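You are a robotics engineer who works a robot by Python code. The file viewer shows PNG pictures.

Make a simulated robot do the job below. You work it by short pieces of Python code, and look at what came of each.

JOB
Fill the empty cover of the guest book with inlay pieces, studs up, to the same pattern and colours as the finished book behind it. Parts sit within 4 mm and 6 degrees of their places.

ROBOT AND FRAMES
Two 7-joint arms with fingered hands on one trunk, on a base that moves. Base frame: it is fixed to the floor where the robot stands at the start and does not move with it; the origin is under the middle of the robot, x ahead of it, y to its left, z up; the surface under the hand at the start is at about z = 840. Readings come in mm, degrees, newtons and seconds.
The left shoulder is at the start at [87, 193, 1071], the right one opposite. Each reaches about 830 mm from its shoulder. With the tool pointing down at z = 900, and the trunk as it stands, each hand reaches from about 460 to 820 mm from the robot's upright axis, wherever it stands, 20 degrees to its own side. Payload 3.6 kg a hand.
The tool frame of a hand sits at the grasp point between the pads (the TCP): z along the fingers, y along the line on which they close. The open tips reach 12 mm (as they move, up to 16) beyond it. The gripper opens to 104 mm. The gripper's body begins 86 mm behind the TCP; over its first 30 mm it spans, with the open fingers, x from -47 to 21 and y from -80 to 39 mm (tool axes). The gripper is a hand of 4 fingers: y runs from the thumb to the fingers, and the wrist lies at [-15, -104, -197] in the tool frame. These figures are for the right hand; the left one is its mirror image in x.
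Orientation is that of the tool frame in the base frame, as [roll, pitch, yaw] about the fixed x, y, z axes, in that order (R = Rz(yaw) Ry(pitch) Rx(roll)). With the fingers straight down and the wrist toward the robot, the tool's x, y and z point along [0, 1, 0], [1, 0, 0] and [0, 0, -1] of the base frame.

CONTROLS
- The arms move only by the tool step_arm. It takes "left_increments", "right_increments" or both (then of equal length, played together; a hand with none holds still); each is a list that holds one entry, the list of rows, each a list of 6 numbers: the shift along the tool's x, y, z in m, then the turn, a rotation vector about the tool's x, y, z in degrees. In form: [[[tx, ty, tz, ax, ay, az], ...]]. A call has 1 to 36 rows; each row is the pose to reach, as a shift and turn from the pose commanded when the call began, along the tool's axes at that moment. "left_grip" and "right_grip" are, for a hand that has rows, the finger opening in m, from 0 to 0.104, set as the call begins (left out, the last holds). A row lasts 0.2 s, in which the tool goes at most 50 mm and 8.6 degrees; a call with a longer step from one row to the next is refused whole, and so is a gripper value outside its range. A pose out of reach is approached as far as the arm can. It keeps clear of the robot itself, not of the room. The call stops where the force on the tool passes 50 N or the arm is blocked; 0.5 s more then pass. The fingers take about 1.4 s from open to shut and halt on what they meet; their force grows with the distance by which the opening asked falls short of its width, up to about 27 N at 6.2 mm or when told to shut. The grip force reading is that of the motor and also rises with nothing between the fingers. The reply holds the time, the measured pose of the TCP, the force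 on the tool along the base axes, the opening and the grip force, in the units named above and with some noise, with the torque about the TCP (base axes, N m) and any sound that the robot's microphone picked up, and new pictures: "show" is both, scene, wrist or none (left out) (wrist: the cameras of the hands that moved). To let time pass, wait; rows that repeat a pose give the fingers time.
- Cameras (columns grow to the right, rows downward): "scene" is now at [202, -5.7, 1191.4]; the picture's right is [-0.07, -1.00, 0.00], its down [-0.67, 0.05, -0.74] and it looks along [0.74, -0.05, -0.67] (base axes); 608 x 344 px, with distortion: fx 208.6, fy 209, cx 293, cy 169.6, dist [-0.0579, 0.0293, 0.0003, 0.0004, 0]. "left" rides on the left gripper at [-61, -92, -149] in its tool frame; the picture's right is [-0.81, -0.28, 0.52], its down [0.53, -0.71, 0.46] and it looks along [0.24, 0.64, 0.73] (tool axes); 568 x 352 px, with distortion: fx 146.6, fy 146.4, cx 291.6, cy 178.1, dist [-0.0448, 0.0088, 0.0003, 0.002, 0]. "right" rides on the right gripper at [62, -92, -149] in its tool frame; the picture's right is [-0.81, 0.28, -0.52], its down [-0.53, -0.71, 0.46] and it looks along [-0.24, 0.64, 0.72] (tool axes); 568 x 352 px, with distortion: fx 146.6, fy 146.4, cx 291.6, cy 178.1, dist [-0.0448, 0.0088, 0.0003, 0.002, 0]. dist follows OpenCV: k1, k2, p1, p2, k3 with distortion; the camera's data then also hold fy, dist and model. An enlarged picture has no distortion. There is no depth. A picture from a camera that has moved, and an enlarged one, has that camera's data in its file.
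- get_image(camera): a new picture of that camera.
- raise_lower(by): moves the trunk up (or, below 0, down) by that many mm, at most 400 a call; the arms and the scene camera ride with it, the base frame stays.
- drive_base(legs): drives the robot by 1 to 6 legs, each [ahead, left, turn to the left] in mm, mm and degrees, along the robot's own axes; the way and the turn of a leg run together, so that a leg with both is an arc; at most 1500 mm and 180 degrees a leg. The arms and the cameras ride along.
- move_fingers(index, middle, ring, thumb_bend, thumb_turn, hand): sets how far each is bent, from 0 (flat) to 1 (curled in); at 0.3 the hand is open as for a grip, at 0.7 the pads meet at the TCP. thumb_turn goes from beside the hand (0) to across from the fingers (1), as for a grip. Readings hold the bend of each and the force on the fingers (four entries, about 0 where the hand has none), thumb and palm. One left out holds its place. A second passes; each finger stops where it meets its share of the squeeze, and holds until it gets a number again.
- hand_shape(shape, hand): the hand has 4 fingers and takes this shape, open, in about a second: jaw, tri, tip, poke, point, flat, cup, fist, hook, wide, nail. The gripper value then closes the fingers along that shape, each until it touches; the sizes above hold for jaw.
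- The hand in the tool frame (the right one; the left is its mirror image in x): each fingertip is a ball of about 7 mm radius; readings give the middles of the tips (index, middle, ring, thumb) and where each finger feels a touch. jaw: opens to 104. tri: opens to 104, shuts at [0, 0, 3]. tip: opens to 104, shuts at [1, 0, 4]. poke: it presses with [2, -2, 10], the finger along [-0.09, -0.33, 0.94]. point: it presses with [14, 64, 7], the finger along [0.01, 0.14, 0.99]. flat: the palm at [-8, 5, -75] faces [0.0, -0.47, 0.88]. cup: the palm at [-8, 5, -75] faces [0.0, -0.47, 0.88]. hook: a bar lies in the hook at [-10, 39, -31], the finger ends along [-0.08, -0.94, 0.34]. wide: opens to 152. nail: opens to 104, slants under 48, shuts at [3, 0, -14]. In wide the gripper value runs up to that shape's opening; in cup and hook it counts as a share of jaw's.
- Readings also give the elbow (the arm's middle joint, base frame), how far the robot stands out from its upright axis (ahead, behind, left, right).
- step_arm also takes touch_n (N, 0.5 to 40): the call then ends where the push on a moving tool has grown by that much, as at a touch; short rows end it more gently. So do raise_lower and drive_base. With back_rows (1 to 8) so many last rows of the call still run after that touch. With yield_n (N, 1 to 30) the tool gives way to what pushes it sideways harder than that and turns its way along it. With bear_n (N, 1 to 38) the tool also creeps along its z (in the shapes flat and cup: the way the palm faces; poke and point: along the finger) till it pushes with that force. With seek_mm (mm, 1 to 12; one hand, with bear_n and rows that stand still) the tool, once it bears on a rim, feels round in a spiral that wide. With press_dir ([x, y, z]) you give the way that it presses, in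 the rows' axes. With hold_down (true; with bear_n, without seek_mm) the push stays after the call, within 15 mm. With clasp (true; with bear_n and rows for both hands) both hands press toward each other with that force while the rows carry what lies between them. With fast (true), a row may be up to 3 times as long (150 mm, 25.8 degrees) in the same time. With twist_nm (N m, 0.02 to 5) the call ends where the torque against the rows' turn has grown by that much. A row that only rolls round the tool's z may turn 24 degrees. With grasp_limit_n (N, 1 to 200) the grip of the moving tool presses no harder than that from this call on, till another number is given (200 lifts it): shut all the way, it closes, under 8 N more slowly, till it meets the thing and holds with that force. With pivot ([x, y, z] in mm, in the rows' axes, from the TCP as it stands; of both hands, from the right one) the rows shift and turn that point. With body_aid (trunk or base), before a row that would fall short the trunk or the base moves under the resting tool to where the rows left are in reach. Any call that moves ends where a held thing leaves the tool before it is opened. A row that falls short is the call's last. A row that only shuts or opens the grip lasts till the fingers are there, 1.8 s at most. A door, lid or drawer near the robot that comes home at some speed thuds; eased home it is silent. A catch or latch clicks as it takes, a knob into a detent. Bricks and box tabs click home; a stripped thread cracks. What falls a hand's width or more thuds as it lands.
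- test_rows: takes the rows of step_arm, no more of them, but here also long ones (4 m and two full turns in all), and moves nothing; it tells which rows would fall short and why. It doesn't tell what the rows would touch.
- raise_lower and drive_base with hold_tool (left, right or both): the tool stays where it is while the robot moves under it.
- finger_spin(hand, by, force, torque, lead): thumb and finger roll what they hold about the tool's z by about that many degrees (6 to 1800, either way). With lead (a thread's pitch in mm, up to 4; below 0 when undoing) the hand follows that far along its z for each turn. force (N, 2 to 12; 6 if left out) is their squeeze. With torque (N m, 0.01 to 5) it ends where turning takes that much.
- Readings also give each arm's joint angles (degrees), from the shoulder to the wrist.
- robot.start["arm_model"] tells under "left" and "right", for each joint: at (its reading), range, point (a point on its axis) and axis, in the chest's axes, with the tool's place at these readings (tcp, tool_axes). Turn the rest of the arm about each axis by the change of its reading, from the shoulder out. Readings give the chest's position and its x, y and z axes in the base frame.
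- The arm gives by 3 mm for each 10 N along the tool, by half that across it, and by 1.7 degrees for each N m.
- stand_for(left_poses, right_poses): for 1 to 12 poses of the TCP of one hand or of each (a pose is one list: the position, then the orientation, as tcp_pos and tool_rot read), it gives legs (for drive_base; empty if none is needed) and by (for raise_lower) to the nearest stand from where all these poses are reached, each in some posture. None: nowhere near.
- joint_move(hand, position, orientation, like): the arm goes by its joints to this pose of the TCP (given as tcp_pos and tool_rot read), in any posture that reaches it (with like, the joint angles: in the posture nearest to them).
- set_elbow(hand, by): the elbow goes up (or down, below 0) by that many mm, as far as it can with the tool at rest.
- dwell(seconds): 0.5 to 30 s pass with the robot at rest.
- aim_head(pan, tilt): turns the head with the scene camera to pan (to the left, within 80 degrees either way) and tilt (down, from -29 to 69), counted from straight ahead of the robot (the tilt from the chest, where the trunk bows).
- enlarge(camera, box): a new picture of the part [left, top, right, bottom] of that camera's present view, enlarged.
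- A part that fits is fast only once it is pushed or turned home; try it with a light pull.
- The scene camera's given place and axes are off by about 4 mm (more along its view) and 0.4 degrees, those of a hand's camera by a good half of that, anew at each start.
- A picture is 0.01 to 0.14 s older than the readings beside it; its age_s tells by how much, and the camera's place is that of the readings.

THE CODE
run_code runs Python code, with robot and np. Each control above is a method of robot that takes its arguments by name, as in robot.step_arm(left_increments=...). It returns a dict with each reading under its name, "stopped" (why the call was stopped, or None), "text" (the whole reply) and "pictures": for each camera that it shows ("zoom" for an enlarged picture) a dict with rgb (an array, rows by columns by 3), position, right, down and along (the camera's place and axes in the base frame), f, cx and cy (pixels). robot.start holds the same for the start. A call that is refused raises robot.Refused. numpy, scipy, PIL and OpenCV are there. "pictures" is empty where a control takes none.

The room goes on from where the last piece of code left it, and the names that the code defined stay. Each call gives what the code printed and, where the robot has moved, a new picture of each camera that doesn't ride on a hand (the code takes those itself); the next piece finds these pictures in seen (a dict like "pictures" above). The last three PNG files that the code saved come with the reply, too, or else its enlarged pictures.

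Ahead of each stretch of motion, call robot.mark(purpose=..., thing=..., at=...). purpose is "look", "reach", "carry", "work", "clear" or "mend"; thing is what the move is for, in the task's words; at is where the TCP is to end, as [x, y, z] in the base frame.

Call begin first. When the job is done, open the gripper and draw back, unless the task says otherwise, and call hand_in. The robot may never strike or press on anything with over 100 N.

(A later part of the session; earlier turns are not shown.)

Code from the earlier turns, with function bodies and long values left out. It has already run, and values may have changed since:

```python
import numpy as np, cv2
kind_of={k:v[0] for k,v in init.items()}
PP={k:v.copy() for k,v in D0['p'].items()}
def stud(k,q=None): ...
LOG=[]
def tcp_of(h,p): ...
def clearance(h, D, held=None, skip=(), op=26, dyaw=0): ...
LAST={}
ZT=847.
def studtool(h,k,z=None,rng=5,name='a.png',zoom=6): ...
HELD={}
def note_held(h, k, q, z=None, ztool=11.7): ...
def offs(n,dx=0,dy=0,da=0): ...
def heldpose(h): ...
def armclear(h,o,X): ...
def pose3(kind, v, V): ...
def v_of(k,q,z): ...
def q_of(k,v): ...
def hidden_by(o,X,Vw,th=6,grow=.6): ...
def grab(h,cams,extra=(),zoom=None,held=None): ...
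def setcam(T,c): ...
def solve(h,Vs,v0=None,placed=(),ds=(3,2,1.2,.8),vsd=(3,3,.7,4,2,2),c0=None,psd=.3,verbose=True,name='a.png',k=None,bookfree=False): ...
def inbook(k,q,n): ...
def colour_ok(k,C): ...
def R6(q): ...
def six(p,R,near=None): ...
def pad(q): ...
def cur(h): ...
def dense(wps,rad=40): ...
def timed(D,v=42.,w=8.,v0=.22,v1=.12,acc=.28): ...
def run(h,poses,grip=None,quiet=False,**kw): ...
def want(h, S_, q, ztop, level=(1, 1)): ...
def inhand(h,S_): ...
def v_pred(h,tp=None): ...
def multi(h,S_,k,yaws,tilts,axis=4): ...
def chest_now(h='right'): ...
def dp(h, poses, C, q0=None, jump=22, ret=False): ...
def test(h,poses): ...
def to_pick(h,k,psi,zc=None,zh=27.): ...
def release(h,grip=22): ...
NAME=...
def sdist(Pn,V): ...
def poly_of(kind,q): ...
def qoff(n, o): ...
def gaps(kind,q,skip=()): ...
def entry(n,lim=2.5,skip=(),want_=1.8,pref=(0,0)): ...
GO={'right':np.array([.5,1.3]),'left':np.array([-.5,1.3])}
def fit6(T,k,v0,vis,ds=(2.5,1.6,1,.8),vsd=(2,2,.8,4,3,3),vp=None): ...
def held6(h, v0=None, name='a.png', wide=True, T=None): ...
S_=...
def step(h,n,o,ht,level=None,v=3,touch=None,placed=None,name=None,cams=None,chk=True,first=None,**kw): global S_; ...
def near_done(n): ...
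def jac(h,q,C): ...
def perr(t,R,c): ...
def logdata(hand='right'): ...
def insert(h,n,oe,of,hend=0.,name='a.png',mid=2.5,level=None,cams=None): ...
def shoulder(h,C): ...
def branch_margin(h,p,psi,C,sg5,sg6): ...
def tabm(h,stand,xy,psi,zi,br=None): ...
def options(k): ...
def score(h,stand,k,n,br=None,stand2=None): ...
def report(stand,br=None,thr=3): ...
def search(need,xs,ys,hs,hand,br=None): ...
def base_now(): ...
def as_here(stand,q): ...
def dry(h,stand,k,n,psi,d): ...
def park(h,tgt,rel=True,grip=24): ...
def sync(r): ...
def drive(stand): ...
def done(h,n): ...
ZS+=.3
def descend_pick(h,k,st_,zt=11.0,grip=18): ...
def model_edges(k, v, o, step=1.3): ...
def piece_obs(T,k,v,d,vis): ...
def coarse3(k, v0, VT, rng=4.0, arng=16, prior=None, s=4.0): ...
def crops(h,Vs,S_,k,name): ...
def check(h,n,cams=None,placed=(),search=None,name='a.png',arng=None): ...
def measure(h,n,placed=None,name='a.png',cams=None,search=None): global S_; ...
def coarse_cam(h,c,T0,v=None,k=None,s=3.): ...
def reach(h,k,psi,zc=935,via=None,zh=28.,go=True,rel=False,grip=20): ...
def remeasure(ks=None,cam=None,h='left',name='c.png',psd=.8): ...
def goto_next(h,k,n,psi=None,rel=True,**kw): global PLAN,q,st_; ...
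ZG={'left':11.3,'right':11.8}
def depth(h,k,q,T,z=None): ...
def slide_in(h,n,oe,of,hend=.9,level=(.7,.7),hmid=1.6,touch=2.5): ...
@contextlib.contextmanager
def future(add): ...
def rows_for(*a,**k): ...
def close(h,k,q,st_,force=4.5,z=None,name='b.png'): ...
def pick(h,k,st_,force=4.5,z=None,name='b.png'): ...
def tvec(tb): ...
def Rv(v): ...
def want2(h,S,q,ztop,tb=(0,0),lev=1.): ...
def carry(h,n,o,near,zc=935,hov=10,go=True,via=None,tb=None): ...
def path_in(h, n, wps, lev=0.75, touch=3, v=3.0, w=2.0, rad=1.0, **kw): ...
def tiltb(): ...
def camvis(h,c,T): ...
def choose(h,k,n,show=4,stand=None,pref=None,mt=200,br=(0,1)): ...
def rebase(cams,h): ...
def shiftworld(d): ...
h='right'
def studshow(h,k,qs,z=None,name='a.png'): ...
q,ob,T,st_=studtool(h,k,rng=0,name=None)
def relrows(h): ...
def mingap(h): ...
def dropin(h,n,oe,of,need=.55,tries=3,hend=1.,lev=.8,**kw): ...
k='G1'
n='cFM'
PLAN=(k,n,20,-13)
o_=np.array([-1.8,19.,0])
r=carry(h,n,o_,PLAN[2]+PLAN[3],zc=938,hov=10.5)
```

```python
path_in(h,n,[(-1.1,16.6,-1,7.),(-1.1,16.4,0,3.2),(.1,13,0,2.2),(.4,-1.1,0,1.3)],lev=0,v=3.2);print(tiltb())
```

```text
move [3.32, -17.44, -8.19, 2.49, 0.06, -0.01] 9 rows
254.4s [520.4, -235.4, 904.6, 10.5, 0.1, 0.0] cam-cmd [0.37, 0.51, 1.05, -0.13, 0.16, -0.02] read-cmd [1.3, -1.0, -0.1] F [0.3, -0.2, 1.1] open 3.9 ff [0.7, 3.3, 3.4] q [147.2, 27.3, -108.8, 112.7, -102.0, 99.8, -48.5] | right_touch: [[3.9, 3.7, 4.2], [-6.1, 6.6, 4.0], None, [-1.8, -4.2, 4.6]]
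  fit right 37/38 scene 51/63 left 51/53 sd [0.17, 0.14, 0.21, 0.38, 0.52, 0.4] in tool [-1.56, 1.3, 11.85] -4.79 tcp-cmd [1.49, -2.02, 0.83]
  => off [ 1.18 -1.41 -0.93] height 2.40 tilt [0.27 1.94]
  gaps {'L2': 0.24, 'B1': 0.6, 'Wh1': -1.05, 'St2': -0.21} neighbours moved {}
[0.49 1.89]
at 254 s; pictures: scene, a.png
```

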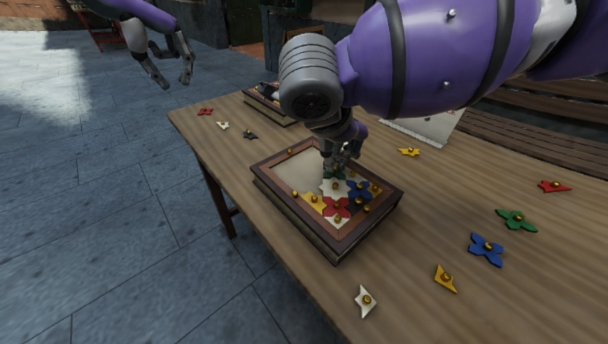

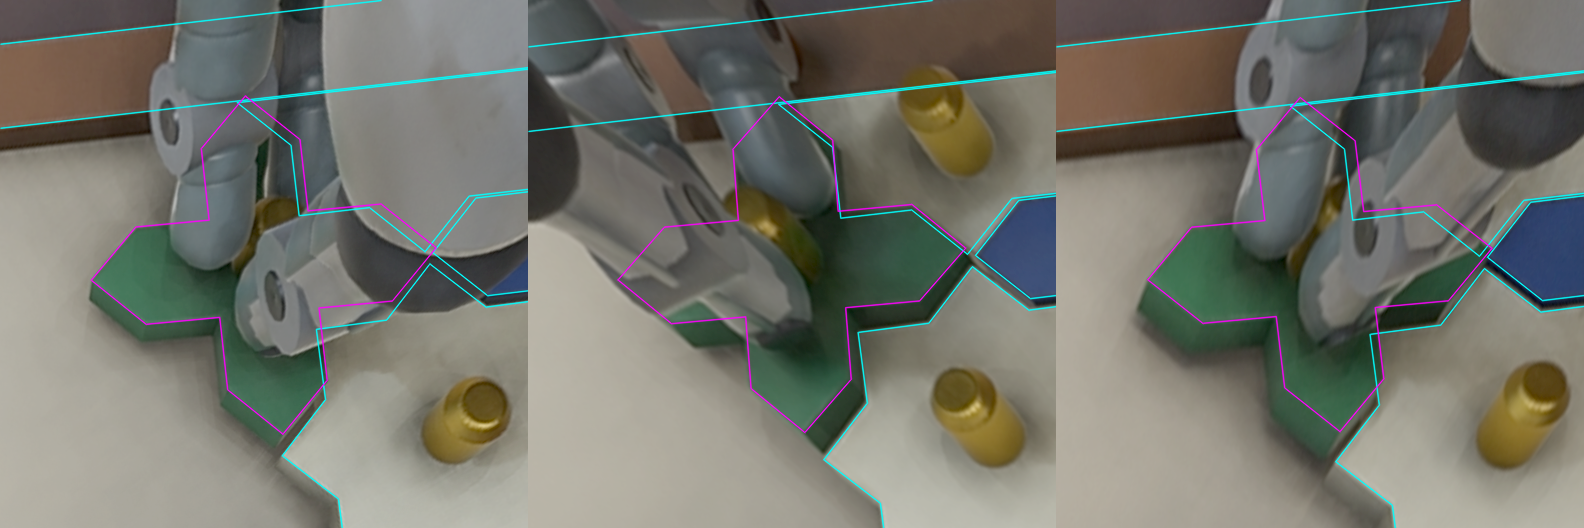

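```python
path_in(h,n,[(.3,-1.1,0,1.1)],lev=0,v=2,name=None)
if abs(S_['off'][:2]).max()<2.2 and S_['v'][2]-ZS<2.2:
    done(h,n);k='G2';n='cNM';print(dry(h,base_now(),k,n,-15,2),dry(h,base_now(),k,n,-10,2))
    ok=goto_next(h,k,n,psi=-15,zc=938,grip=18);PLAN=(k,n,-15,2);print(ok,PLAN)
    for o in[(0.,17,0),(-.3,17,0),(-.3,8,0),(-.3,-.8,0)]: print(o,{a:round(float(b),2) for a,b in gaps('cross',qoff(n,o)).items()},[x[:2] for x in clearance(h,[np.r_[stud(k,qoff(n,o)),ZS+13,-13]],op=4)['hand']])
```

```text
move [-0.93, 0.17, -1.29, 0.93, 0.03, -0.0] 2 rows
255.2s [519.5, -235.2, 903.3, 11.5, 0.2, 0.0] cam-cmd [0.53, -0.04, 0.9, -0.16, 0.02, 0.0] read-cmd [1.0, 0.1, -0.8] F [-0.5, -0.3, 0.5] open 3.9 ff [0.9, 3.3, 3.3] q [147.0, 27.4, -108.9, 113.0, -102.6, 99.4, -49.0] | right_touch: [[3.3, 4.5, 4.4], [-6.0, 7.1, 3.6], None, [-2.0, -3.8, 3.5]]
  fit right 42/42 scene 47/61 left 51/56 sd [0.16, 0.14, 0.2, 0.39, 0.52, 0.43] in tool [-1.52, 1.47, 11.78] -5.4 tcp-cmd [2.12, -1.67, -0.04]
  => off [ 1.14 -0.78 -0.67] height 0.30 tilt [0.49 1.16]
  gaps {'L2': 0.28, 'B1': 1.11, 'Wh1': -0.33, 'St2': 0.35} neighbours moved {}
every row is in reach every row is in reach
   G2 cNM score 50.8 psi -15 turn 2 margin 11 ('B2', 62.0) ('L1', 7.0)
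   G2 cNM score 50.4 psi 15 turn 92 margin 13 ('B2', 63.1) ('Yh1', 13.6)
   G2 cNM score 50.3 psi 10 turn 92 margin 13 ('B2', 61.8) ('Yh1', 11.7)
reach G2 17 rows [('G1', 8.9), ('L2', 12.7), ('book', 14.5)] every row is in reach
259.8s [765.5, -505.4, 875.0, -15.0, 0.0, 0.0] cam-cmd [-0.57, -0.55, -1.51, -0.18, 0.04, 0.16] read-cmd [1.9, -0.4, -1.7] F [-0.1, -0.4, -0.7] open 17.2 ff [0.0, 0.1, 0.0] q [145.3, 91.7, -108.4, 127.7, -124.2, 104.7, -73.3]
G2 [ 763.59 -501.86    4.62] d [-1.87  3.58 -0.03] stud in tool [ 3.65 -2.26 26.5 ] frac 0.99 n 102 mean -0.02
  placed: far [0.7, -0.2, -0.1]; right [-0.0, -0.6, -0.0]; near [-0.3, 0.1, 0.0]; qFR [1.0, -1.0, -0.3]; qNR [-0.7, -0.8, 0.2]; cFR [1.4, -0.9, 0.1]; hFR [1.0, -1.4, 0.0] moved [0.0, -1.3, -0.1]; hNR [-0.8, 1.5, -0.1]; hR [1.8, -0.6, 0.1]; left [0.2, 0.0, 0.3]; cNR [-0.7, -1.0, -0.4]; sR [-0.4, -1.1, 0.8]; cFM [1.1, -0.5, 1.1] moved [-0.0, 0.3, 1.7]
True ('G2', 'cNM', -15, 2)
(0.0, 17, 0) {'wall': 17.04, 'L1': 1.06, 'Yh1': 2.88, 'St2': 3.89} [('book', 2.3), ('L1', 19.0), ('St2', 23.9)]
(-0.3, 17, 0) {'wall': 16.74, 'L1': 0.76, 'Yh1': 2.67, 'St2': 4.1} [('book', 2.3), ('L1', 18.9), ('St2', 24.0)]
(-0.3, 8, 0) {'wall': 16.74, 'L1': 0.76, 'Yh1': 1.06, 'St2': 0.19, 'G1': 7.95} [('book', 2.3), ('L1', 13.7), ('St2', 17.3)]
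(-0.3, -0.8, 0) {'wall': 16.74, 'L1': 0.76, 'Yh1': -1.67, 'R1': 1.07, 'St2': 0.19, 'G1': 2.28} [('book', 2.3), ('L1', 10.6), ('St2', 12.3)]
at 260 s; pictures: scene, a.png, b.png, c.png
```

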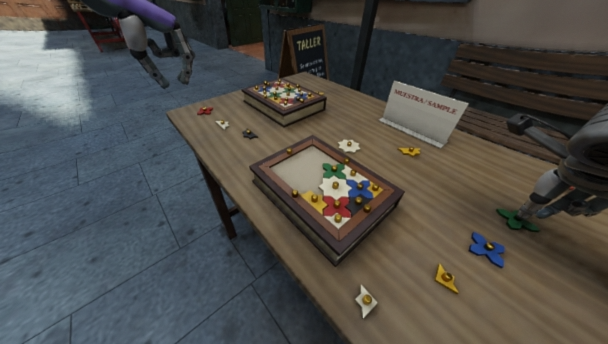

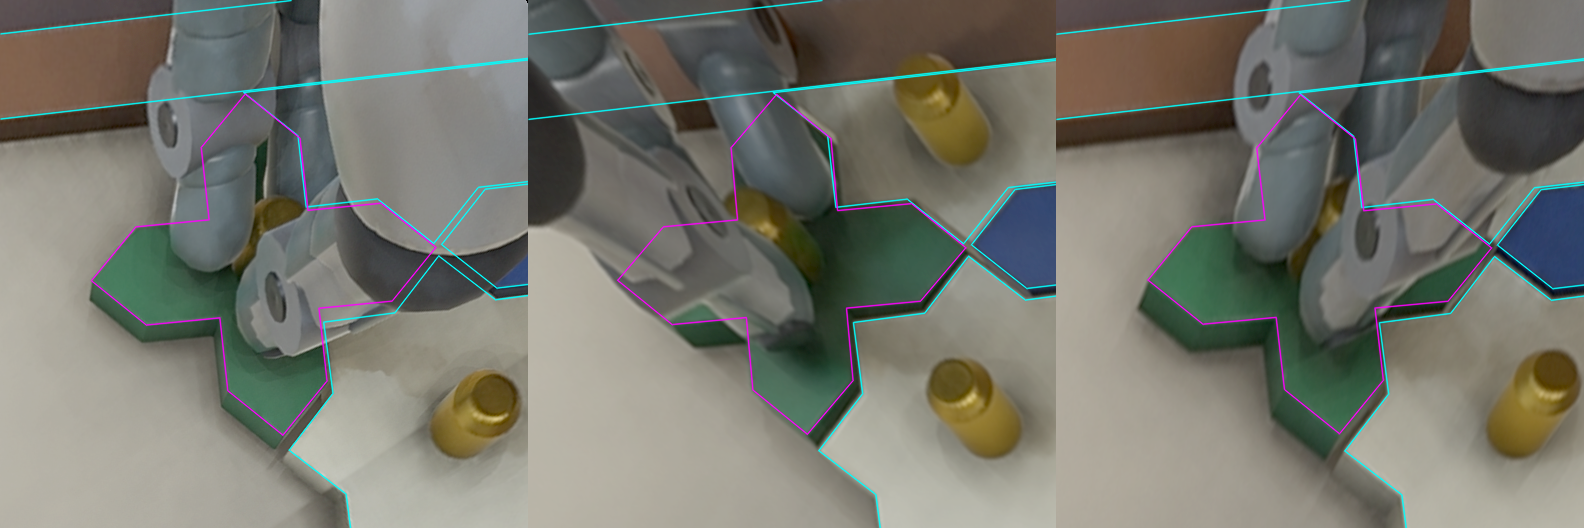

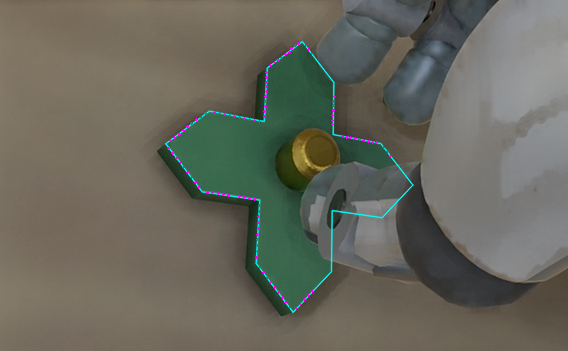

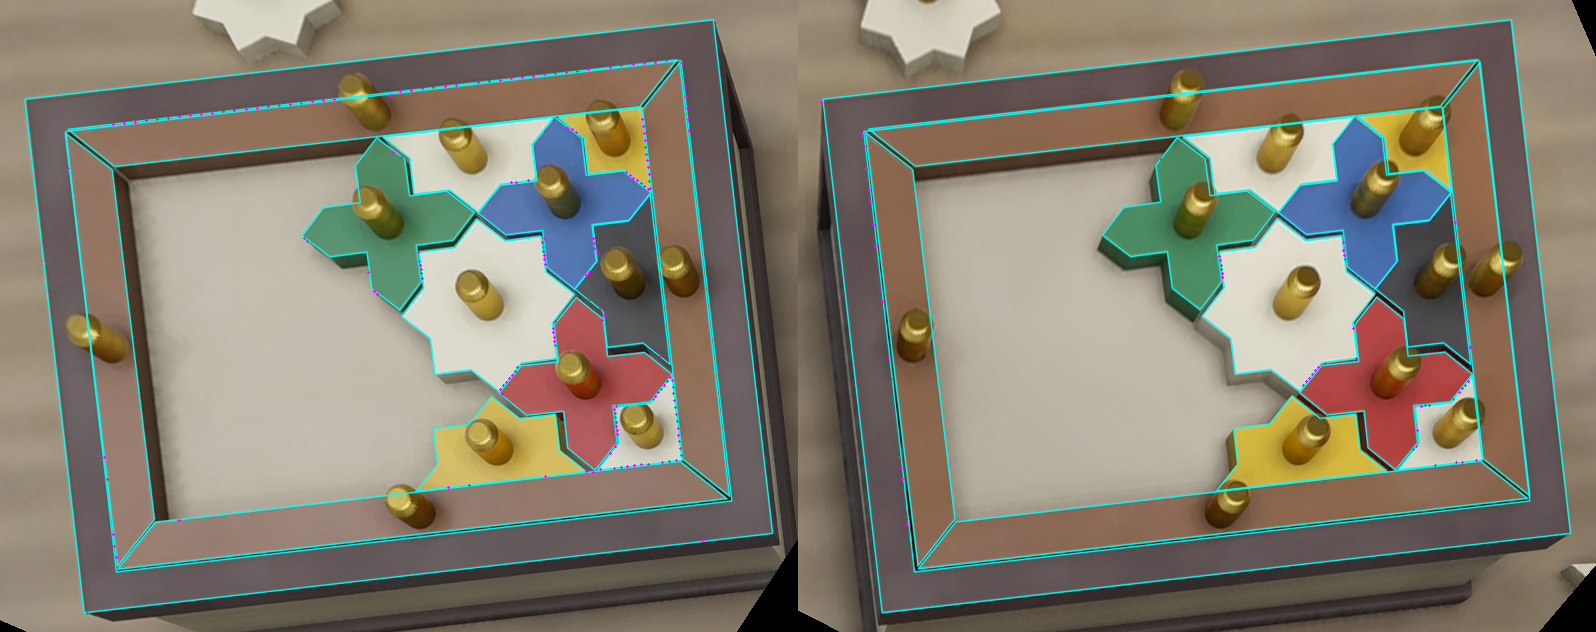

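```python
r=pick(h,k,st_)
if r:
    o_=np.array([1.,20.5,0]);r=carry(h,n,o_,PLAN[2]+PLAN[3],zc=938,hov=10.5)
    if r: measure(h,n,search=True);print(tiltb())
```

```text
261.2s [763.1, -501.7, 859.9, -15.1, 0.0, 0.1] cam-cmd [0.3, 1.3, -0.81, -0.02, -0.01, 0.16] read-cmd [1.2, 0.3, -0.3] F [0.8, 0.1, -0.6] open 17.2 ff [0.0, 0.0, 0.0] q [143.3, 90.7, -109.5, 127.7, -125.3, 103.0, -71.1]
G2 [ 763.94 -500.7     4.06] d [ 0.36  1.16 -0.56] stud in tool [-0.17  0.68 12.17] frac 0.96 n 47 mean -0.03
  z cam 12.2 read 12.9 vision 12.0 (46) -> 12.3
262.3s [763.1, -501.7, 859.9, -15.1, 0.0, 0.1] cam-cmd [0.28, 1.28, -0.66, -0.03, 0.03, 0.16] read-cmd [1.3, 0.4, -0.1] F [0.2, 0.0, 0.5] open 4.9 ff [1.7, 3.2, 3.1] q [143.4, 90.7, -109.5, 127.7, -125.2, 103.0, -71.1] | right_mean force: [0.17, 0.09, 0.28] | right_touch: [[4.2, 5.5, 4.3], [-5.6, 5.3, 4.9], None, [-0.9, -5.0, 5.0]]
held G2 [ 0.04  0.4  11.8 ] 19.15
  in hand G2 [ 1.83 -3.22 12.38] dyaw 15.40 normal in tool [-0.9  1.1] fit 48/74
held G2 [ 0.04  0.4  11.8 ] 19.15
carry G2 cNM [ 455.8 -224.4  913.5  -12.6    0.     0. ] 20 rows {'hand': [('book', 11.6), ('Yq1', 25.2), ('B1', 25.2)], 'piece': [('book', 5.0), ('L1', 14.3), ('Yq1', 18.6)]} every row is in reach
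263.9s [455.8, -224.4, 913.5, -12.6, 0.0, 0.0] cam-cmd [0.0, 0.0, 0.0, 0.0, 0.0, 0.0] read-cmd [0.3, 0.4, 0.0] F [-0.5, -0.5, -0.4] open 0.0 ff [0.1, 0.0, 0.0] q [143.3, 90.7, -106.6, 127.7, -123.8, 104.9, -72.4] | stopped in row 6 (right hand): the held thing left the tool; the commanded pose is now the measured one
at 264 s; pictures: scene, b.png
```

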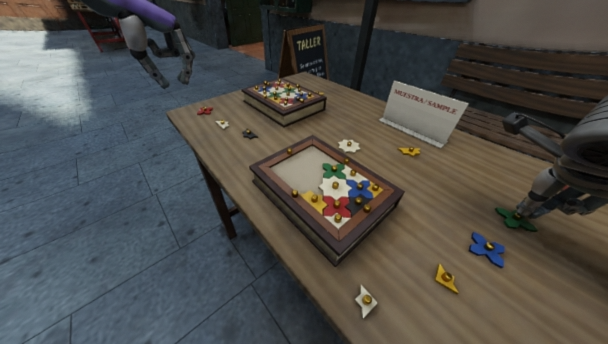

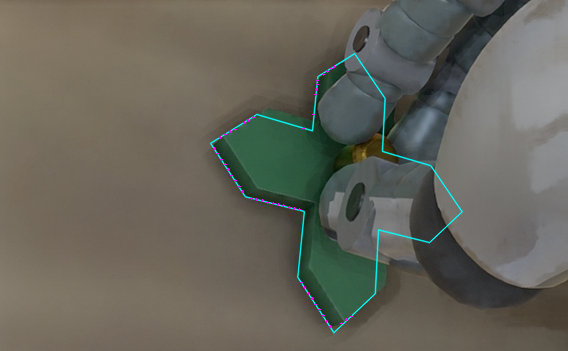

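```python
HELD.pop(h,None);print(cur(h),LAST[h][0][h+'_fingertips'])
q,ob,T,st_=studtool(h,k,rng=8,name='b.png');PP[k]=q;print(depth(h,k,q,T));studshow(h,k,[q])
for e in LOG[-4:]: print({a:b for a,b in e.items() if a in('clock',h+'_fingertips',h+'_opening',h+'_touch',h+'_finger forces')} if isinstance(e,dict) else type(e))
```

```text
[ 764.13804796 -501.6321767   873.75916527  -15.17721018    0.06386409    0.16470622] [[8.6, 3.8, 4.7], [-9.4, 3.6, 3.9], [-24.6, -7.5, -54.4], [0.0, -7.6, 3.1]]
G2 [ 764.29 -500.24    0.72] d [ 0.35  0.45 -3.34] stud in tool [ 1.85 -0.   26.77] frac 0.97 n 86 mean -0.01
(np.float64(26.179102803693578), np.int64(86))
<class 'tuple'>
<class 'tuple'>
<class 'tuple'>
<class 'tuple'>
at 264 s; pictures: b.png, a.png
```

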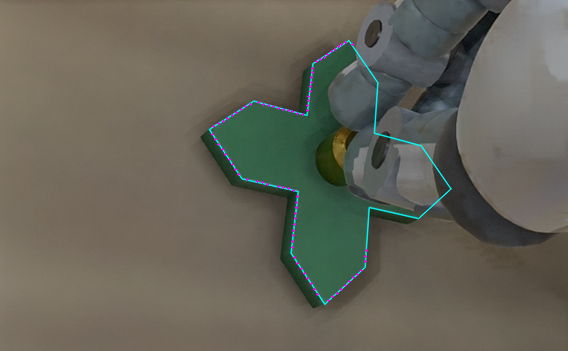

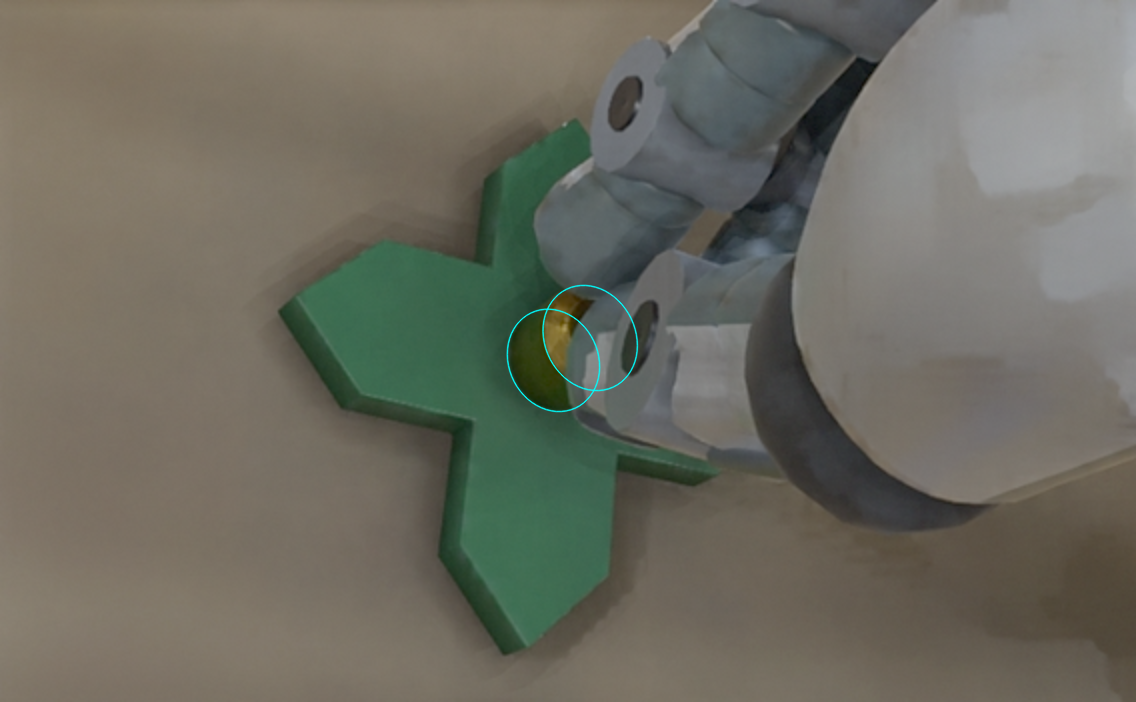

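```python
def pick(h,k,st_,force=4.5,z=None,name='b.png',deep=None):
    deep=kind_of[k] in('cross','star') if deep is None else deep
    zt=ZG[h]-(.4 if deep else 0);r=descend_pick(h,k,st_,zt+.1)
    q,ob,T,st_=studtool(h,k,z=z,rng=2,name=None);PP[k]=q;ff=max(r[h+'_finger forces'][i] for i in(0,1,4));zr=r[h+'_tcp_pos'][2]-(ZT if z is None else z)+.3
    zv,n=depth(h,k,q,T,z);ze=.45*st_[2]+.3*zr+.25*np.clip(zv,st_[2]-2,st_[2]+2);print('  z cam %.1f read %.1f vision %.1f (%d) -> %.1f'%(st_[2],zr,zv,n,ze));dz=0
    if ff<.25 and ze>zt+.45: dz=-min(2.5,ze-zt+.1)
    if ff<.25 and ze<zt-.7: dz=min(1.5,zt-ze)
    if dz:
        c=cur(h);r=run(h,[c+[0,0,dz,0,0,0]],touch_n=2.5);q,ob,T,st_=studtool(h,k,z=z,rng=2,name=None);PP[k]=q
    if abs(st_[0]-GO[h][0])>2.8 or ob['frac']<.5 or st_[2]>zt+2.4: print('NOT CLOSED');return None
    return close(h,k,q,st_,force,z,name)
robot.mark(purpose='mend',thing=NAME[k],at=[float(v) for v in np.r_[stud(k),ZT+11.4]])
tp,Rt=tcp_of(h,LAST[h][1]);c=cur(h);dv=Rt@(st_-np.r_[GO[h],11.4]);tgt=c+np.r_[dv,0,0,0]
rows=[c+np.r_[dv[:2]*.4,-.3,0,0,0]]+list(timed(dense([c+np.r_[dv[:2]*.4,-.3,0,0,0],np.r_[tgt[:2],c[2]-4,c[3:]],tgt],[(2,2)]),v=4.5,v0=.5,v1=.3,acc=.5))
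r=run(h,rows,grip=18,touch_n=2.5)
q,ob,T,st_=studtool(h,k,rng=3,name='b.png');PP[k]=q;print(depth(h,k,q,T),r[h+'_tcp_pos'][2]-ZT)
```

```text
266.1s [763.2, -500.0, 858.4, -15.2, 0.1, 0.2] cam-cmd [-0.28, 1.18, -0.15, 0.05, -0.01, -0.03] read-cmd [0.3, 1.8, -1.3] F [-0.5, -0.5, -0.3] open 18.8 ff [0.0, 0.0, 0.1] q [141.1, 90.4, -107.7, 127.8, -125.3, 102.8, -70.5]
G2 [ 764.62 -498.58    0.13] d [ 0.33  1.67 -0.59] stud in tool [ 0.65  1.62 11.29] frac 0.95 n 42 mean -0.04
(np.float64(10.862763490826245), np.int64(41)) 10.14579407991755
at 266 s; pictures: scene, b.png
```

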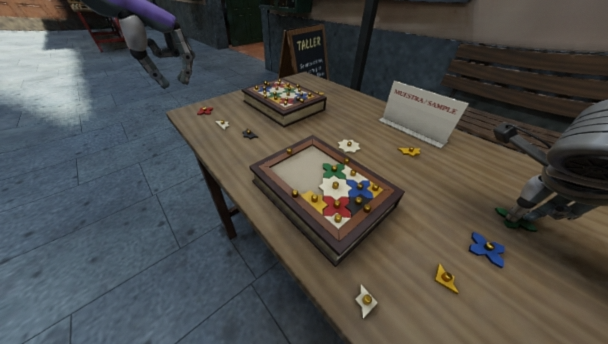

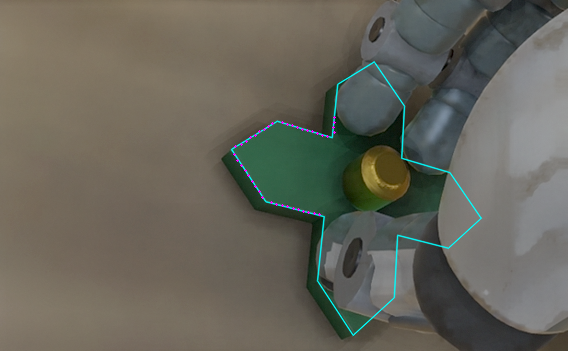

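```python
r=close(h,k,q,st_)
if r:
    o_=np.array([1.,20.5,0]);r=carry(h,n,o_,-10,zc=938,hov=10.5)
    if r: measure(h,n,search=True);print(tiltb())
```

```text
266.8s [763.2, -500.0, 858.4, -15.2, 0.1, 0.2] cam-cmd [-0.2, 1.18, 0.19, 0.05, -0.01, -0.06] read-cmd [0.4, 1.8, -1.0] F [0.2, -0.7, 1.0] open 5.7 ff [1.7, 0.9, 1.2] q [141.1, 90.4, -107.7, 127.8, -125.3, 102.9, -70.5] | right_mean force: [0.19, -0.19, 0.7] | right_touch: [[5.6, 8.6, 9.4], [-5.2, 5.9, 4.8], None, [0.1, -4.4, 3.1]]
held G2 [ 0.56  1.64 11.8 ] 15.26
  in hand G2 [ 2.58 -2.6  12.21] dyaw 15.75 normal in tool [-0.6  0.9] fit 56/76
held G2 [ 0.56  1.64 11.8 ] 15.26
DOUBTFUL GRIP
at 267 s; pictures: scene, b.png
```

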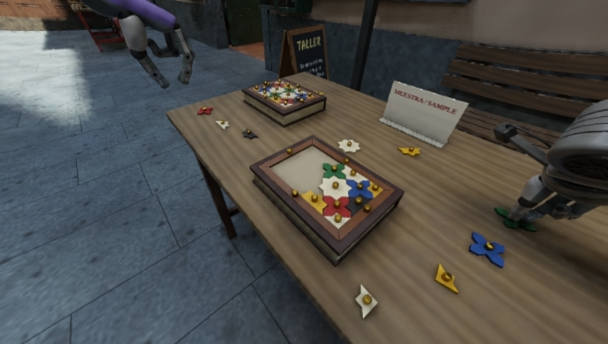

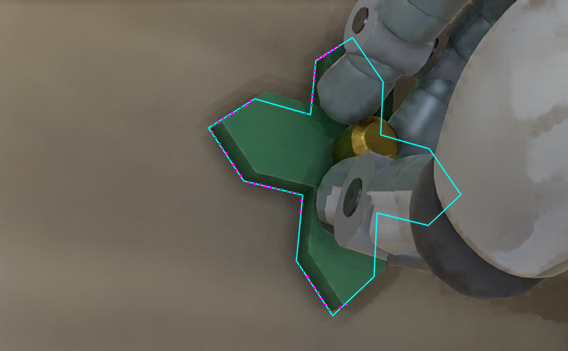

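```python
r=robot.dwell(seconds=.5);print({a:r[h+'_'+a] for a in('opening','gripper_force','finger forces','touch','fingertips') if h+'_'+a in r},r[h+'_force'])
```

```text
{'opening': 4.2, 'gripper_force': 4.5, 'finger forces': [3.7, 2.1, 0.0, 0.0, 4.1, 0.0], 'touch': [[4.9, 8.2, 8.1], [-5.6, 3.9, 3.6], None, [0.2, -4.1, 3.6]], 'fingertips': [[9.6, 7.7, 4.2], [-8.3, 8.1, 3.6], [-24.2, -6.4, -58.2], [0.6, -11.1, 2.4]]} [-1.0, 0.4, 1.6]
at 267 s; pictures: scene
```

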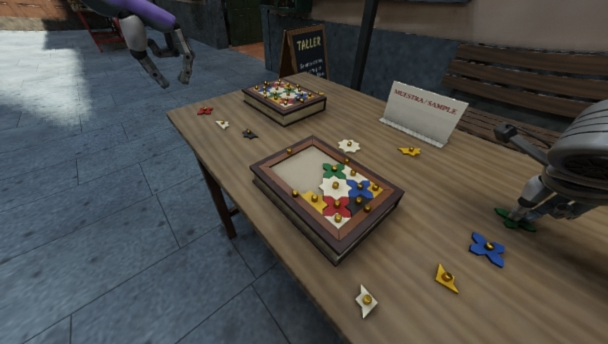

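```python
o_=np.array([1.,20.5,0]);r=carry(h,n,o_,-10,zc=938,hov=10.5)
if r: measure(h,n,search=True);print(tiltb())
```

```text
carry G2 cNM [ 455.8 -224.5  913.5   -8.7    0.     0. ] 20 rows {'hand': [('book', 11.6), ('Yq1', 25.2), ('B1', 25.2)], 'piece': [('book', 5.0), ('L1', 14.2), ('Yq1', 18.6)]} every row is in reach
271.9s [455.8, -224.5, 913.5, -8.7, 0.0, 0.0] cam-cmd [0.29, -1.71, 0.91, -0.15, -0.18, -0.04] read-cmd [0.0, -0.2, -0.1] F [-0.7, 0.6, -0.1] open 2.9 ff [2.8, 2.8, 4.2] q [150.4, 11.2, -110.0, 100.9, -84.3, 104.9, -28.5] | right_touch: [[4.8, 5.4, 3.2], [-5.3, 3.4, 4.2], None, [1.2, -5.0, 3.4]]
  fit right 80/84 scene 61/96 left 79/87 sd [0.1, 0.14, 0.17, 0.37, 0.59, 0.37] in tool [0.9, -0.1, 11.23] 13.84 tcp-cmd [0.75, -3.05, -0.47]
  => off [ 0.19 17.7  -1.72] height 10.75 tilt [-2.28  0.43]
  gaps {'L1': 1.27, 'Yh1': 3.18, 'St2': 4.66} neighbours moved {}
[-2.21  0.69]
at 272 s; pictures: scene, a.png
```

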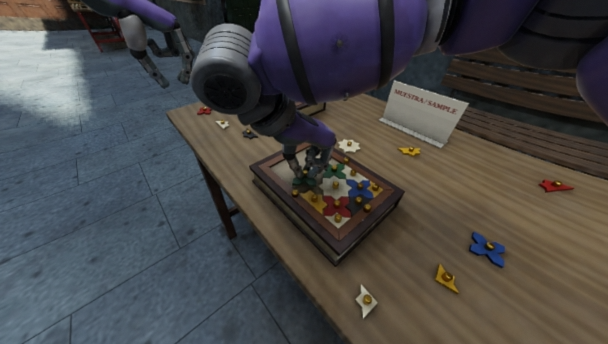

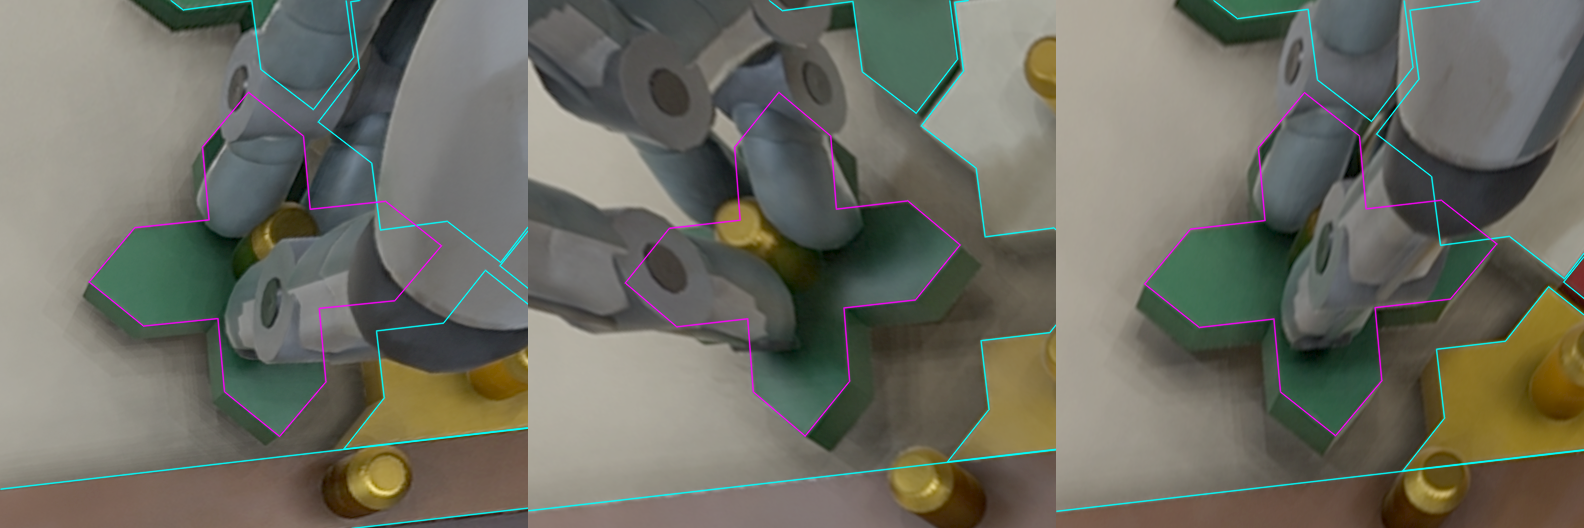

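```python
path_in(h,n,[(1.3,17.6,-.5,7.6),(1.3,17.3,0,3.2),(-.4,14,0,2.1),(-.4,-.8,0,1.0)],lev=.6,v=3.2,touch=3.5);print(tiltb())
if abs(S_['off'][:2]).max()<2.2 and S_['v'][2]-ZS<2.2:
    done(h,n);PP['Yh1']=qoff('hNR',(-.8,min(1.5,S_['off'][1]+.6),0));k='Yh2';n='hFL';a,d=choose(h,k,n,show=3);print(dry(h,base_now(),k,n,a,d))
```

```text
move [1.52, -18.72, -9.78, 1.72, 1.38, -0.19] 10 rows
274.2s [457.4, -243.6, 903.9, -7.0, 1.3, -0.2] cam-cmd [0.39, -0.06, 1.82, -0.17, -0.07, -0.18] read-cmd [0.4, -0.8, 0.2] F [-0.3, -0.3, 0.8] open 2.9 ff [3.0, 2.6, 4.4] q [150.5, 13.8, -110.3, 108.0, -86.1, 103.6, -24.9] | right_touch: [[4.9, 4.9, 3.5], [-4.6, 4.0, 3.4], None, [0.4, -4.9, 3.6]]
  fit right 49/50 scene 54/57 left 51/53 sd [0.11, 0.18, 0.18, 0.46, 0.73, 0.39] in tool [1.03, -0.03, 11.24] 13.64 tcp-cmd [0.38, -2.44, 0.01]
  => off [-0.59 -0.04 -0.1 ] height 1.48 tilt [-1.01  0.25]
  gaps {'L1': 0.47, 'Yh1': -0.87, 'R1': 1.82, 'St2': 0.5, 'G1': 2.75} neighbours moved {}
[-0.97  0.37]
   Yh2 hFL score 54.9 psi 55 turn -49 margin 18 ('sign', 39.6) ('L2', 10.3)
   Yh2 hFL score 54.7 psi 60 turn -49 margin 19 ('sign', 39.5) ('L2', 12.0)
   Yh2 hFL score 54.7 psi 50 turn -49 margin 18 ('sign', 40.1) ('L2', 8.7)
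every row is in reach
at 274 s; pictures: scene, a.png
```

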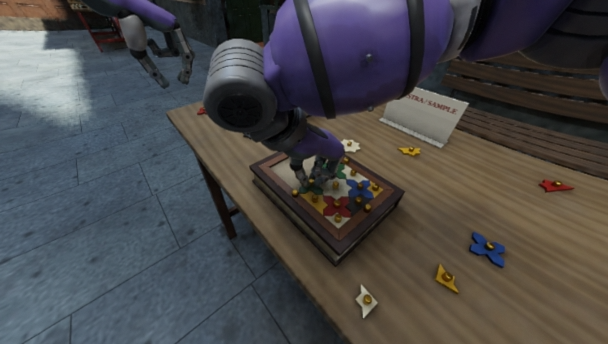

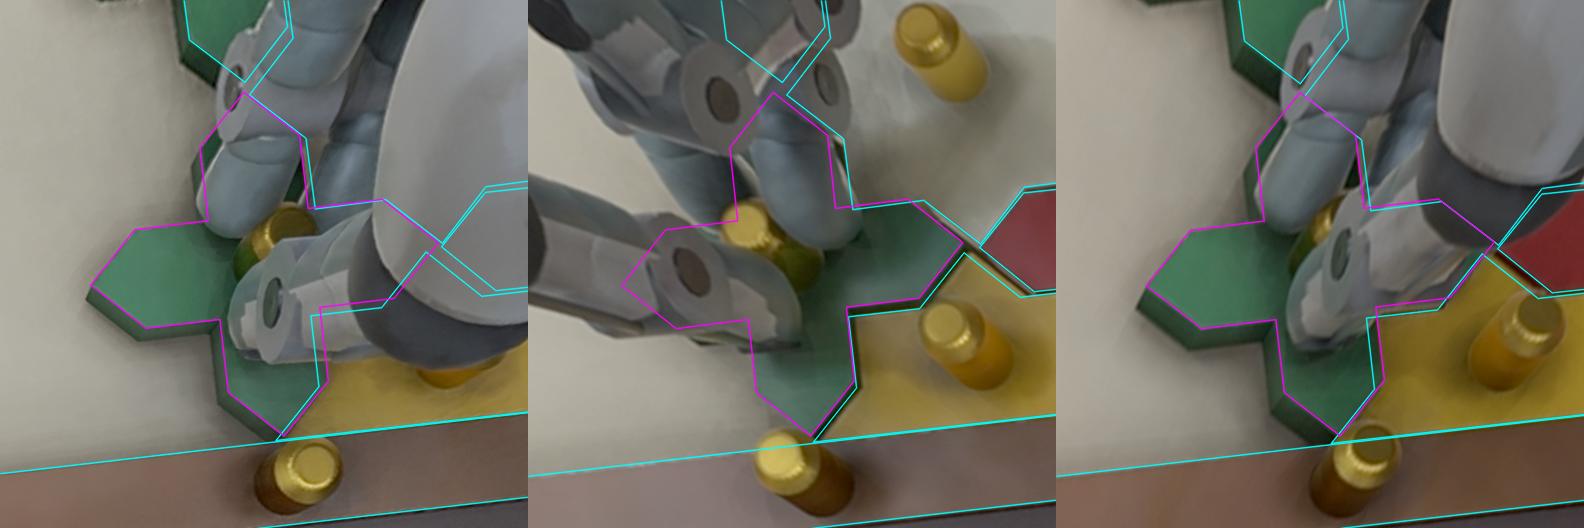

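```python
ok=goto_next(h,k,n,psi=55,zc=938,grip=17);print(ok,PLAN)
for o in[(-1.,17,0),(-1.5,18,0),(.9,14,0),(1,8,0),(1.1,-.8,0)]: print(o,{a:round(float(b),2) for a,b in gaps('half',qoff(n,o)).items()},[x[:2] for x in clearance(h,[np.r_[stud(k,qoff(n,o)),ZS+13,6]],op=4)['hand']])
```

```text
Yh2 hFL score 54.9 psi 55 turn -49 margin 18 ('sign', 39.6) ('L2', 10.3)
   Yh2 hFL score 54.7 psi 60 turn -49 margin 19 ('sign', 39.5) ('L2', 12.0)
   Yh2 hFL score 54.7 psi 50 turn -49 margin 18 ('sign', 40.1) ('L2', 8.7)
reach Yh2 17 rows [('L1', 11.4), ('G2', 11.7), ('book', 15.0)] every row is in reach
278.8s [786.8, -260.1, 875.0, 55.0, 0.0, 0.0] cam-cmd [-0.22, 2.23, -0.07, 0.22, 0.12, -0.11] read-cmd [1.9, 1.3, -1.0] F [1.2, -0.3, 0.4] open 14.9 ff [0.1, 0.0, 0.1] q [140.3, 63.4, -109.8, 91.3, -106.4, 53.7, -139.5]
Yh2 [ 791.73 -247.92  235.23] d [-1.8   2.5   0.08] stud in tool [ 1.45 -0.76 27.93] frac 1.00 n 73 mean 0.06
  placed: far [0.7, -0.3, -0.1]; right [-0.0, -0.6, -0.0]; near [-0.3, 0.1, 0.0]; qFR [1.0, -1.0, -0.2]; qNR [-0.7, -0.8, 0.1]; cFR [1.4, -0.9, 0.1]; hFR [1.0, -1.4, 0.0]; hNR [-0.8, 0.0, 0.0] moved [0.0, -0.5, 0.0]; hR [1.9, -0.7, -0.1]; left [0.2, 0.0, 0.3]; cNR [-0.7, -1.0, -0.5]; sR [-0.4, -1.1, 0.8]; cFM [1.1, -0.5, 1.1]; cNM [-0.8, 0.2, 1.1] moved [-0.2, 0.2, 1.2]
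True ('Yh2', 'hFL', 55, -49)
(-1.0, 17, 0) {'wall': 17.92, 'L2': 2.31, 'G1': 2.54} [('book', 2.3), ('L2', 28.2), ('G1', 35.8)]
(-1.5, 18, 0) {'wall': 18.42, 'L2': 2.81, 'G1': 2.91} [('book', 2.3), ('L2', 29.2), ('G1', 36.4)]
(0.9, 14, 0) {'wall': 16.02, 'L2': 0.41, 'G1': 1.69} [('book', 2.3), ('L2', 24.9), ('G1', 32.9)]
(1, 8, 0) {'wall': 15.92, 'L2': 0.3, 'G1': 0.85} [('book', 2.3), ('L2', 19.0), ('G1', 27.3)]
(1.1, -0.8, 0) {'wall': 15.82, 'L2': 0.19, 'Wh1': 2.07, 'G1': -0.09} [('book', 2.3), ('L2', 10.5), ('G1', 19.4)]
at 279 s; pictures: scene, b.png, c.png
```

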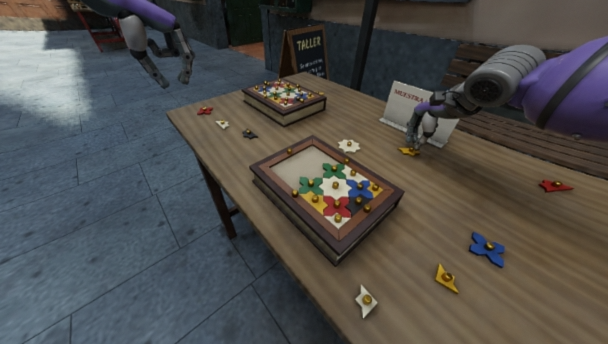

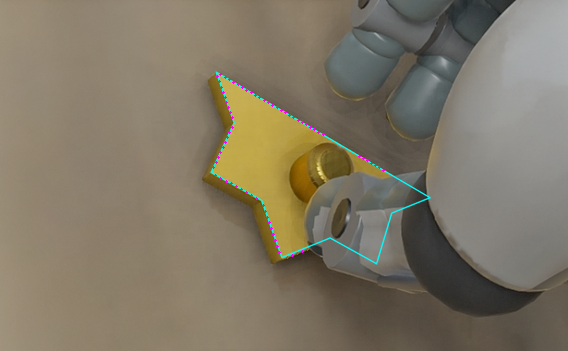

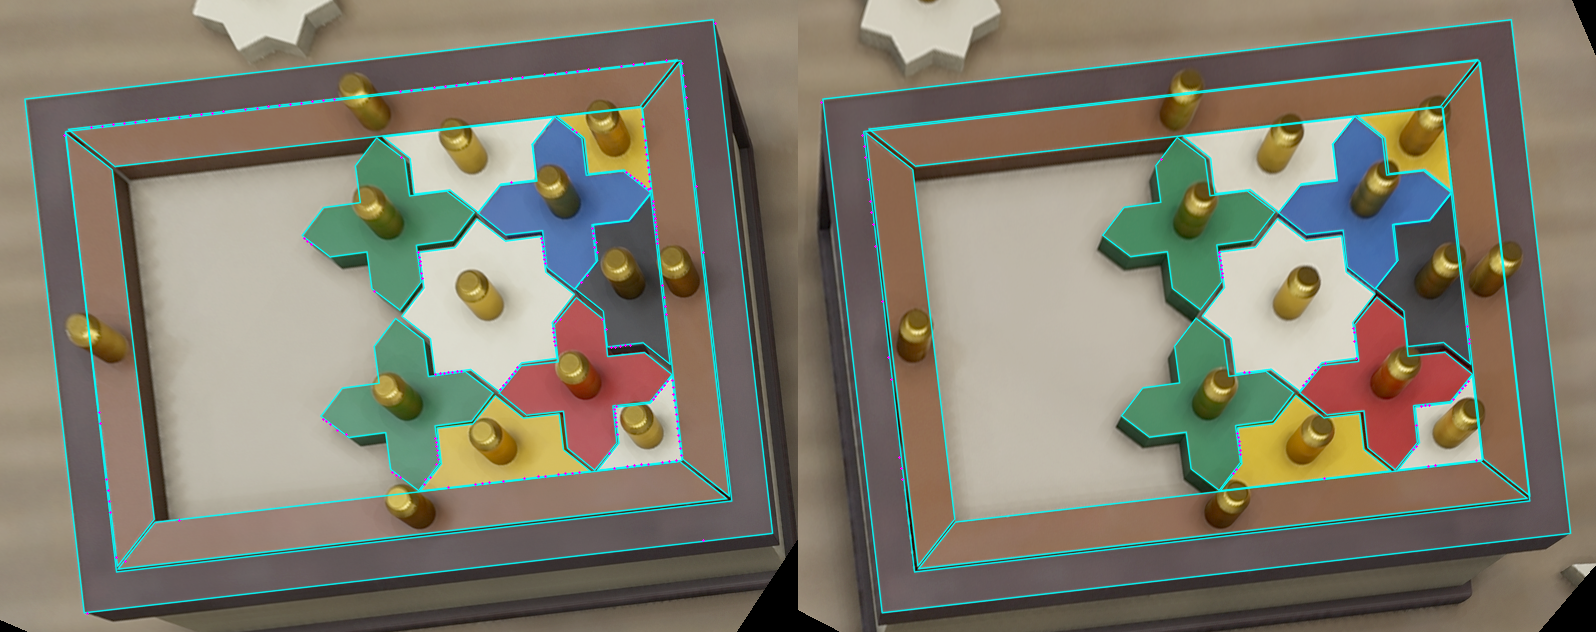

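```python
def close(h,k,q,st_,force=4.5,z=None,name='b.png'):
    r=run(h,[cur(h)]*2,grip=0,grasp_limit_n=force);note_held(h,k,q,z=z,ztool=ZG[h]);HELD[h]['s'][:2]=(HELD[h]['s'][:2]+2*GO[h])/3;v,fr=held6(h,name=name)
    if np.linalg.norm(HELD[h]['s'][:2]-GO[h])>2.5 or fr<.7: note_held(h,k,q,z=z,ztool=ZG[h]);HELD[h]['s'][:2]=GO[h]
    tz=[t[2] for t in r.get(h+'_touch',[]) if t];ff=r[h+'_finger forces']
    if r['stopped'] or ff[4]<1.5 or ff[0]+ff[1]<1.5: print('DOUBTFUL GRIP');return None
    if r[h+'_opening']>6.5 or min(tz)>8: print('TIPS ON THE PLATE, NOT THE STUD');return None
    if min(tz)>4.2 and max(tz)<6.5: print('GRIP MAY BE HIGH');return None
    return r
r=pick(h,k,st_)
if r:
    o_=np.array([-2.2,20.,0]);r=carry(h,n,o_,PLAN[2]+PLAN[3],zc=938,hov=10.5)
    if r: measure(h,n,search=True);print(tiltb())
```

```text
280.2s [785.2, -260.5, 859.0, 55.1, 0.0, -0.0] cam-cmd [-0.46, -1.08, 0.2, 0.22, 0.06, -0.09] read-cmd [0.8, -0.0, -0.2] F [0.0, -0.2, 0.0] open 16.1 ff [0.1, 0.0, 0.1] q [138.8, 63.9, -110.2, 92.3, -108.2, 52.2, -137.8]
Yh2 [ 791.98 -249.2   235.23] d [ 0.25 -1.27 -0.01] stud in tool [ 1.15  2.44 12.24] frac 0.98 n 45 mean 0.02
  z cam 12.2 read 12.1 vision 10.9 (45) -> 11.9
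281.3s [785.2, -260.5, 859.0, 55.1, 0.0, -0.0] cam-cmd [-0.22, -0.69, 1.02, 0.08, 0.11, -0.03] read-cmd [1.3, -0.7, 0.9] F [0.4, 0.0, -0.7] open 1.3 ff [2.7, 1.8, 3.7] q [138.8, 63.9, -110.2, 92.3, -108.2, 52.3, -137.9] | right_mean force: [0.14, 0.15, 0.41] | right_touch: [[4.7, 4.3, 5.5], [-3.7, 5.7, 4.1], None, [-0.6, -4.9, 3.5]]
held Yh2 [ 1.6   1.24 11.8 ] -179.92
  in hand Yh2 [ 1.22 -0.38 11.75] dyaw -173.69 normal in tool [-0.3  0.5] fit 45/51
carry Yh2 hFL [ 534.4 -184.8  913.4    0.3    0.     0. ] 16 rows {'hand': [('book', 11.6), ('L2', 31.1), ('G1', 36.2)], 'piece': [('book', 5.0), ('L2', 16.0), ('G1', 23.4)]} every row is in reach
285.0s [534.4, -184.8, 913.4, 0.3, 0.0, 0.0] cam-cmd [0.3, -0.03, 2.33, 0.08, -0.33, -0.0] read-cmd [0.0, 0.8, 1.0] F [0.6, 0.5, 0.1] open 1.4 ff [2.7, 1.3, 3.1] q [147.0, 18.7, -110.0, 93.8, -97.4, 101.1, -50.3] | right_touch: [[4.8, 3.6, 4.6], [-4.5, 3.4, 4.0], None, [-0.4, -4.7, 4.4]]
  fit right 76/80 scene 85/100 left 114/122 sd [0.14, 0.1, 0.14, 0.42, 0.5, 0.34] in tool [1.03, -0.23, 11.88] -171.39 tcp-cmd [0.16, -1.43, 0.53]
  => off [-2.01 18.47  2.33] height 11.60 tilt [-1.9   1.71]
  gaps {'L2': 2.06, 'G1': 3.24} neighbours moved {}
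[-1.69  1.92]
at 285 s; pictures: scene, b.png, a.png
```

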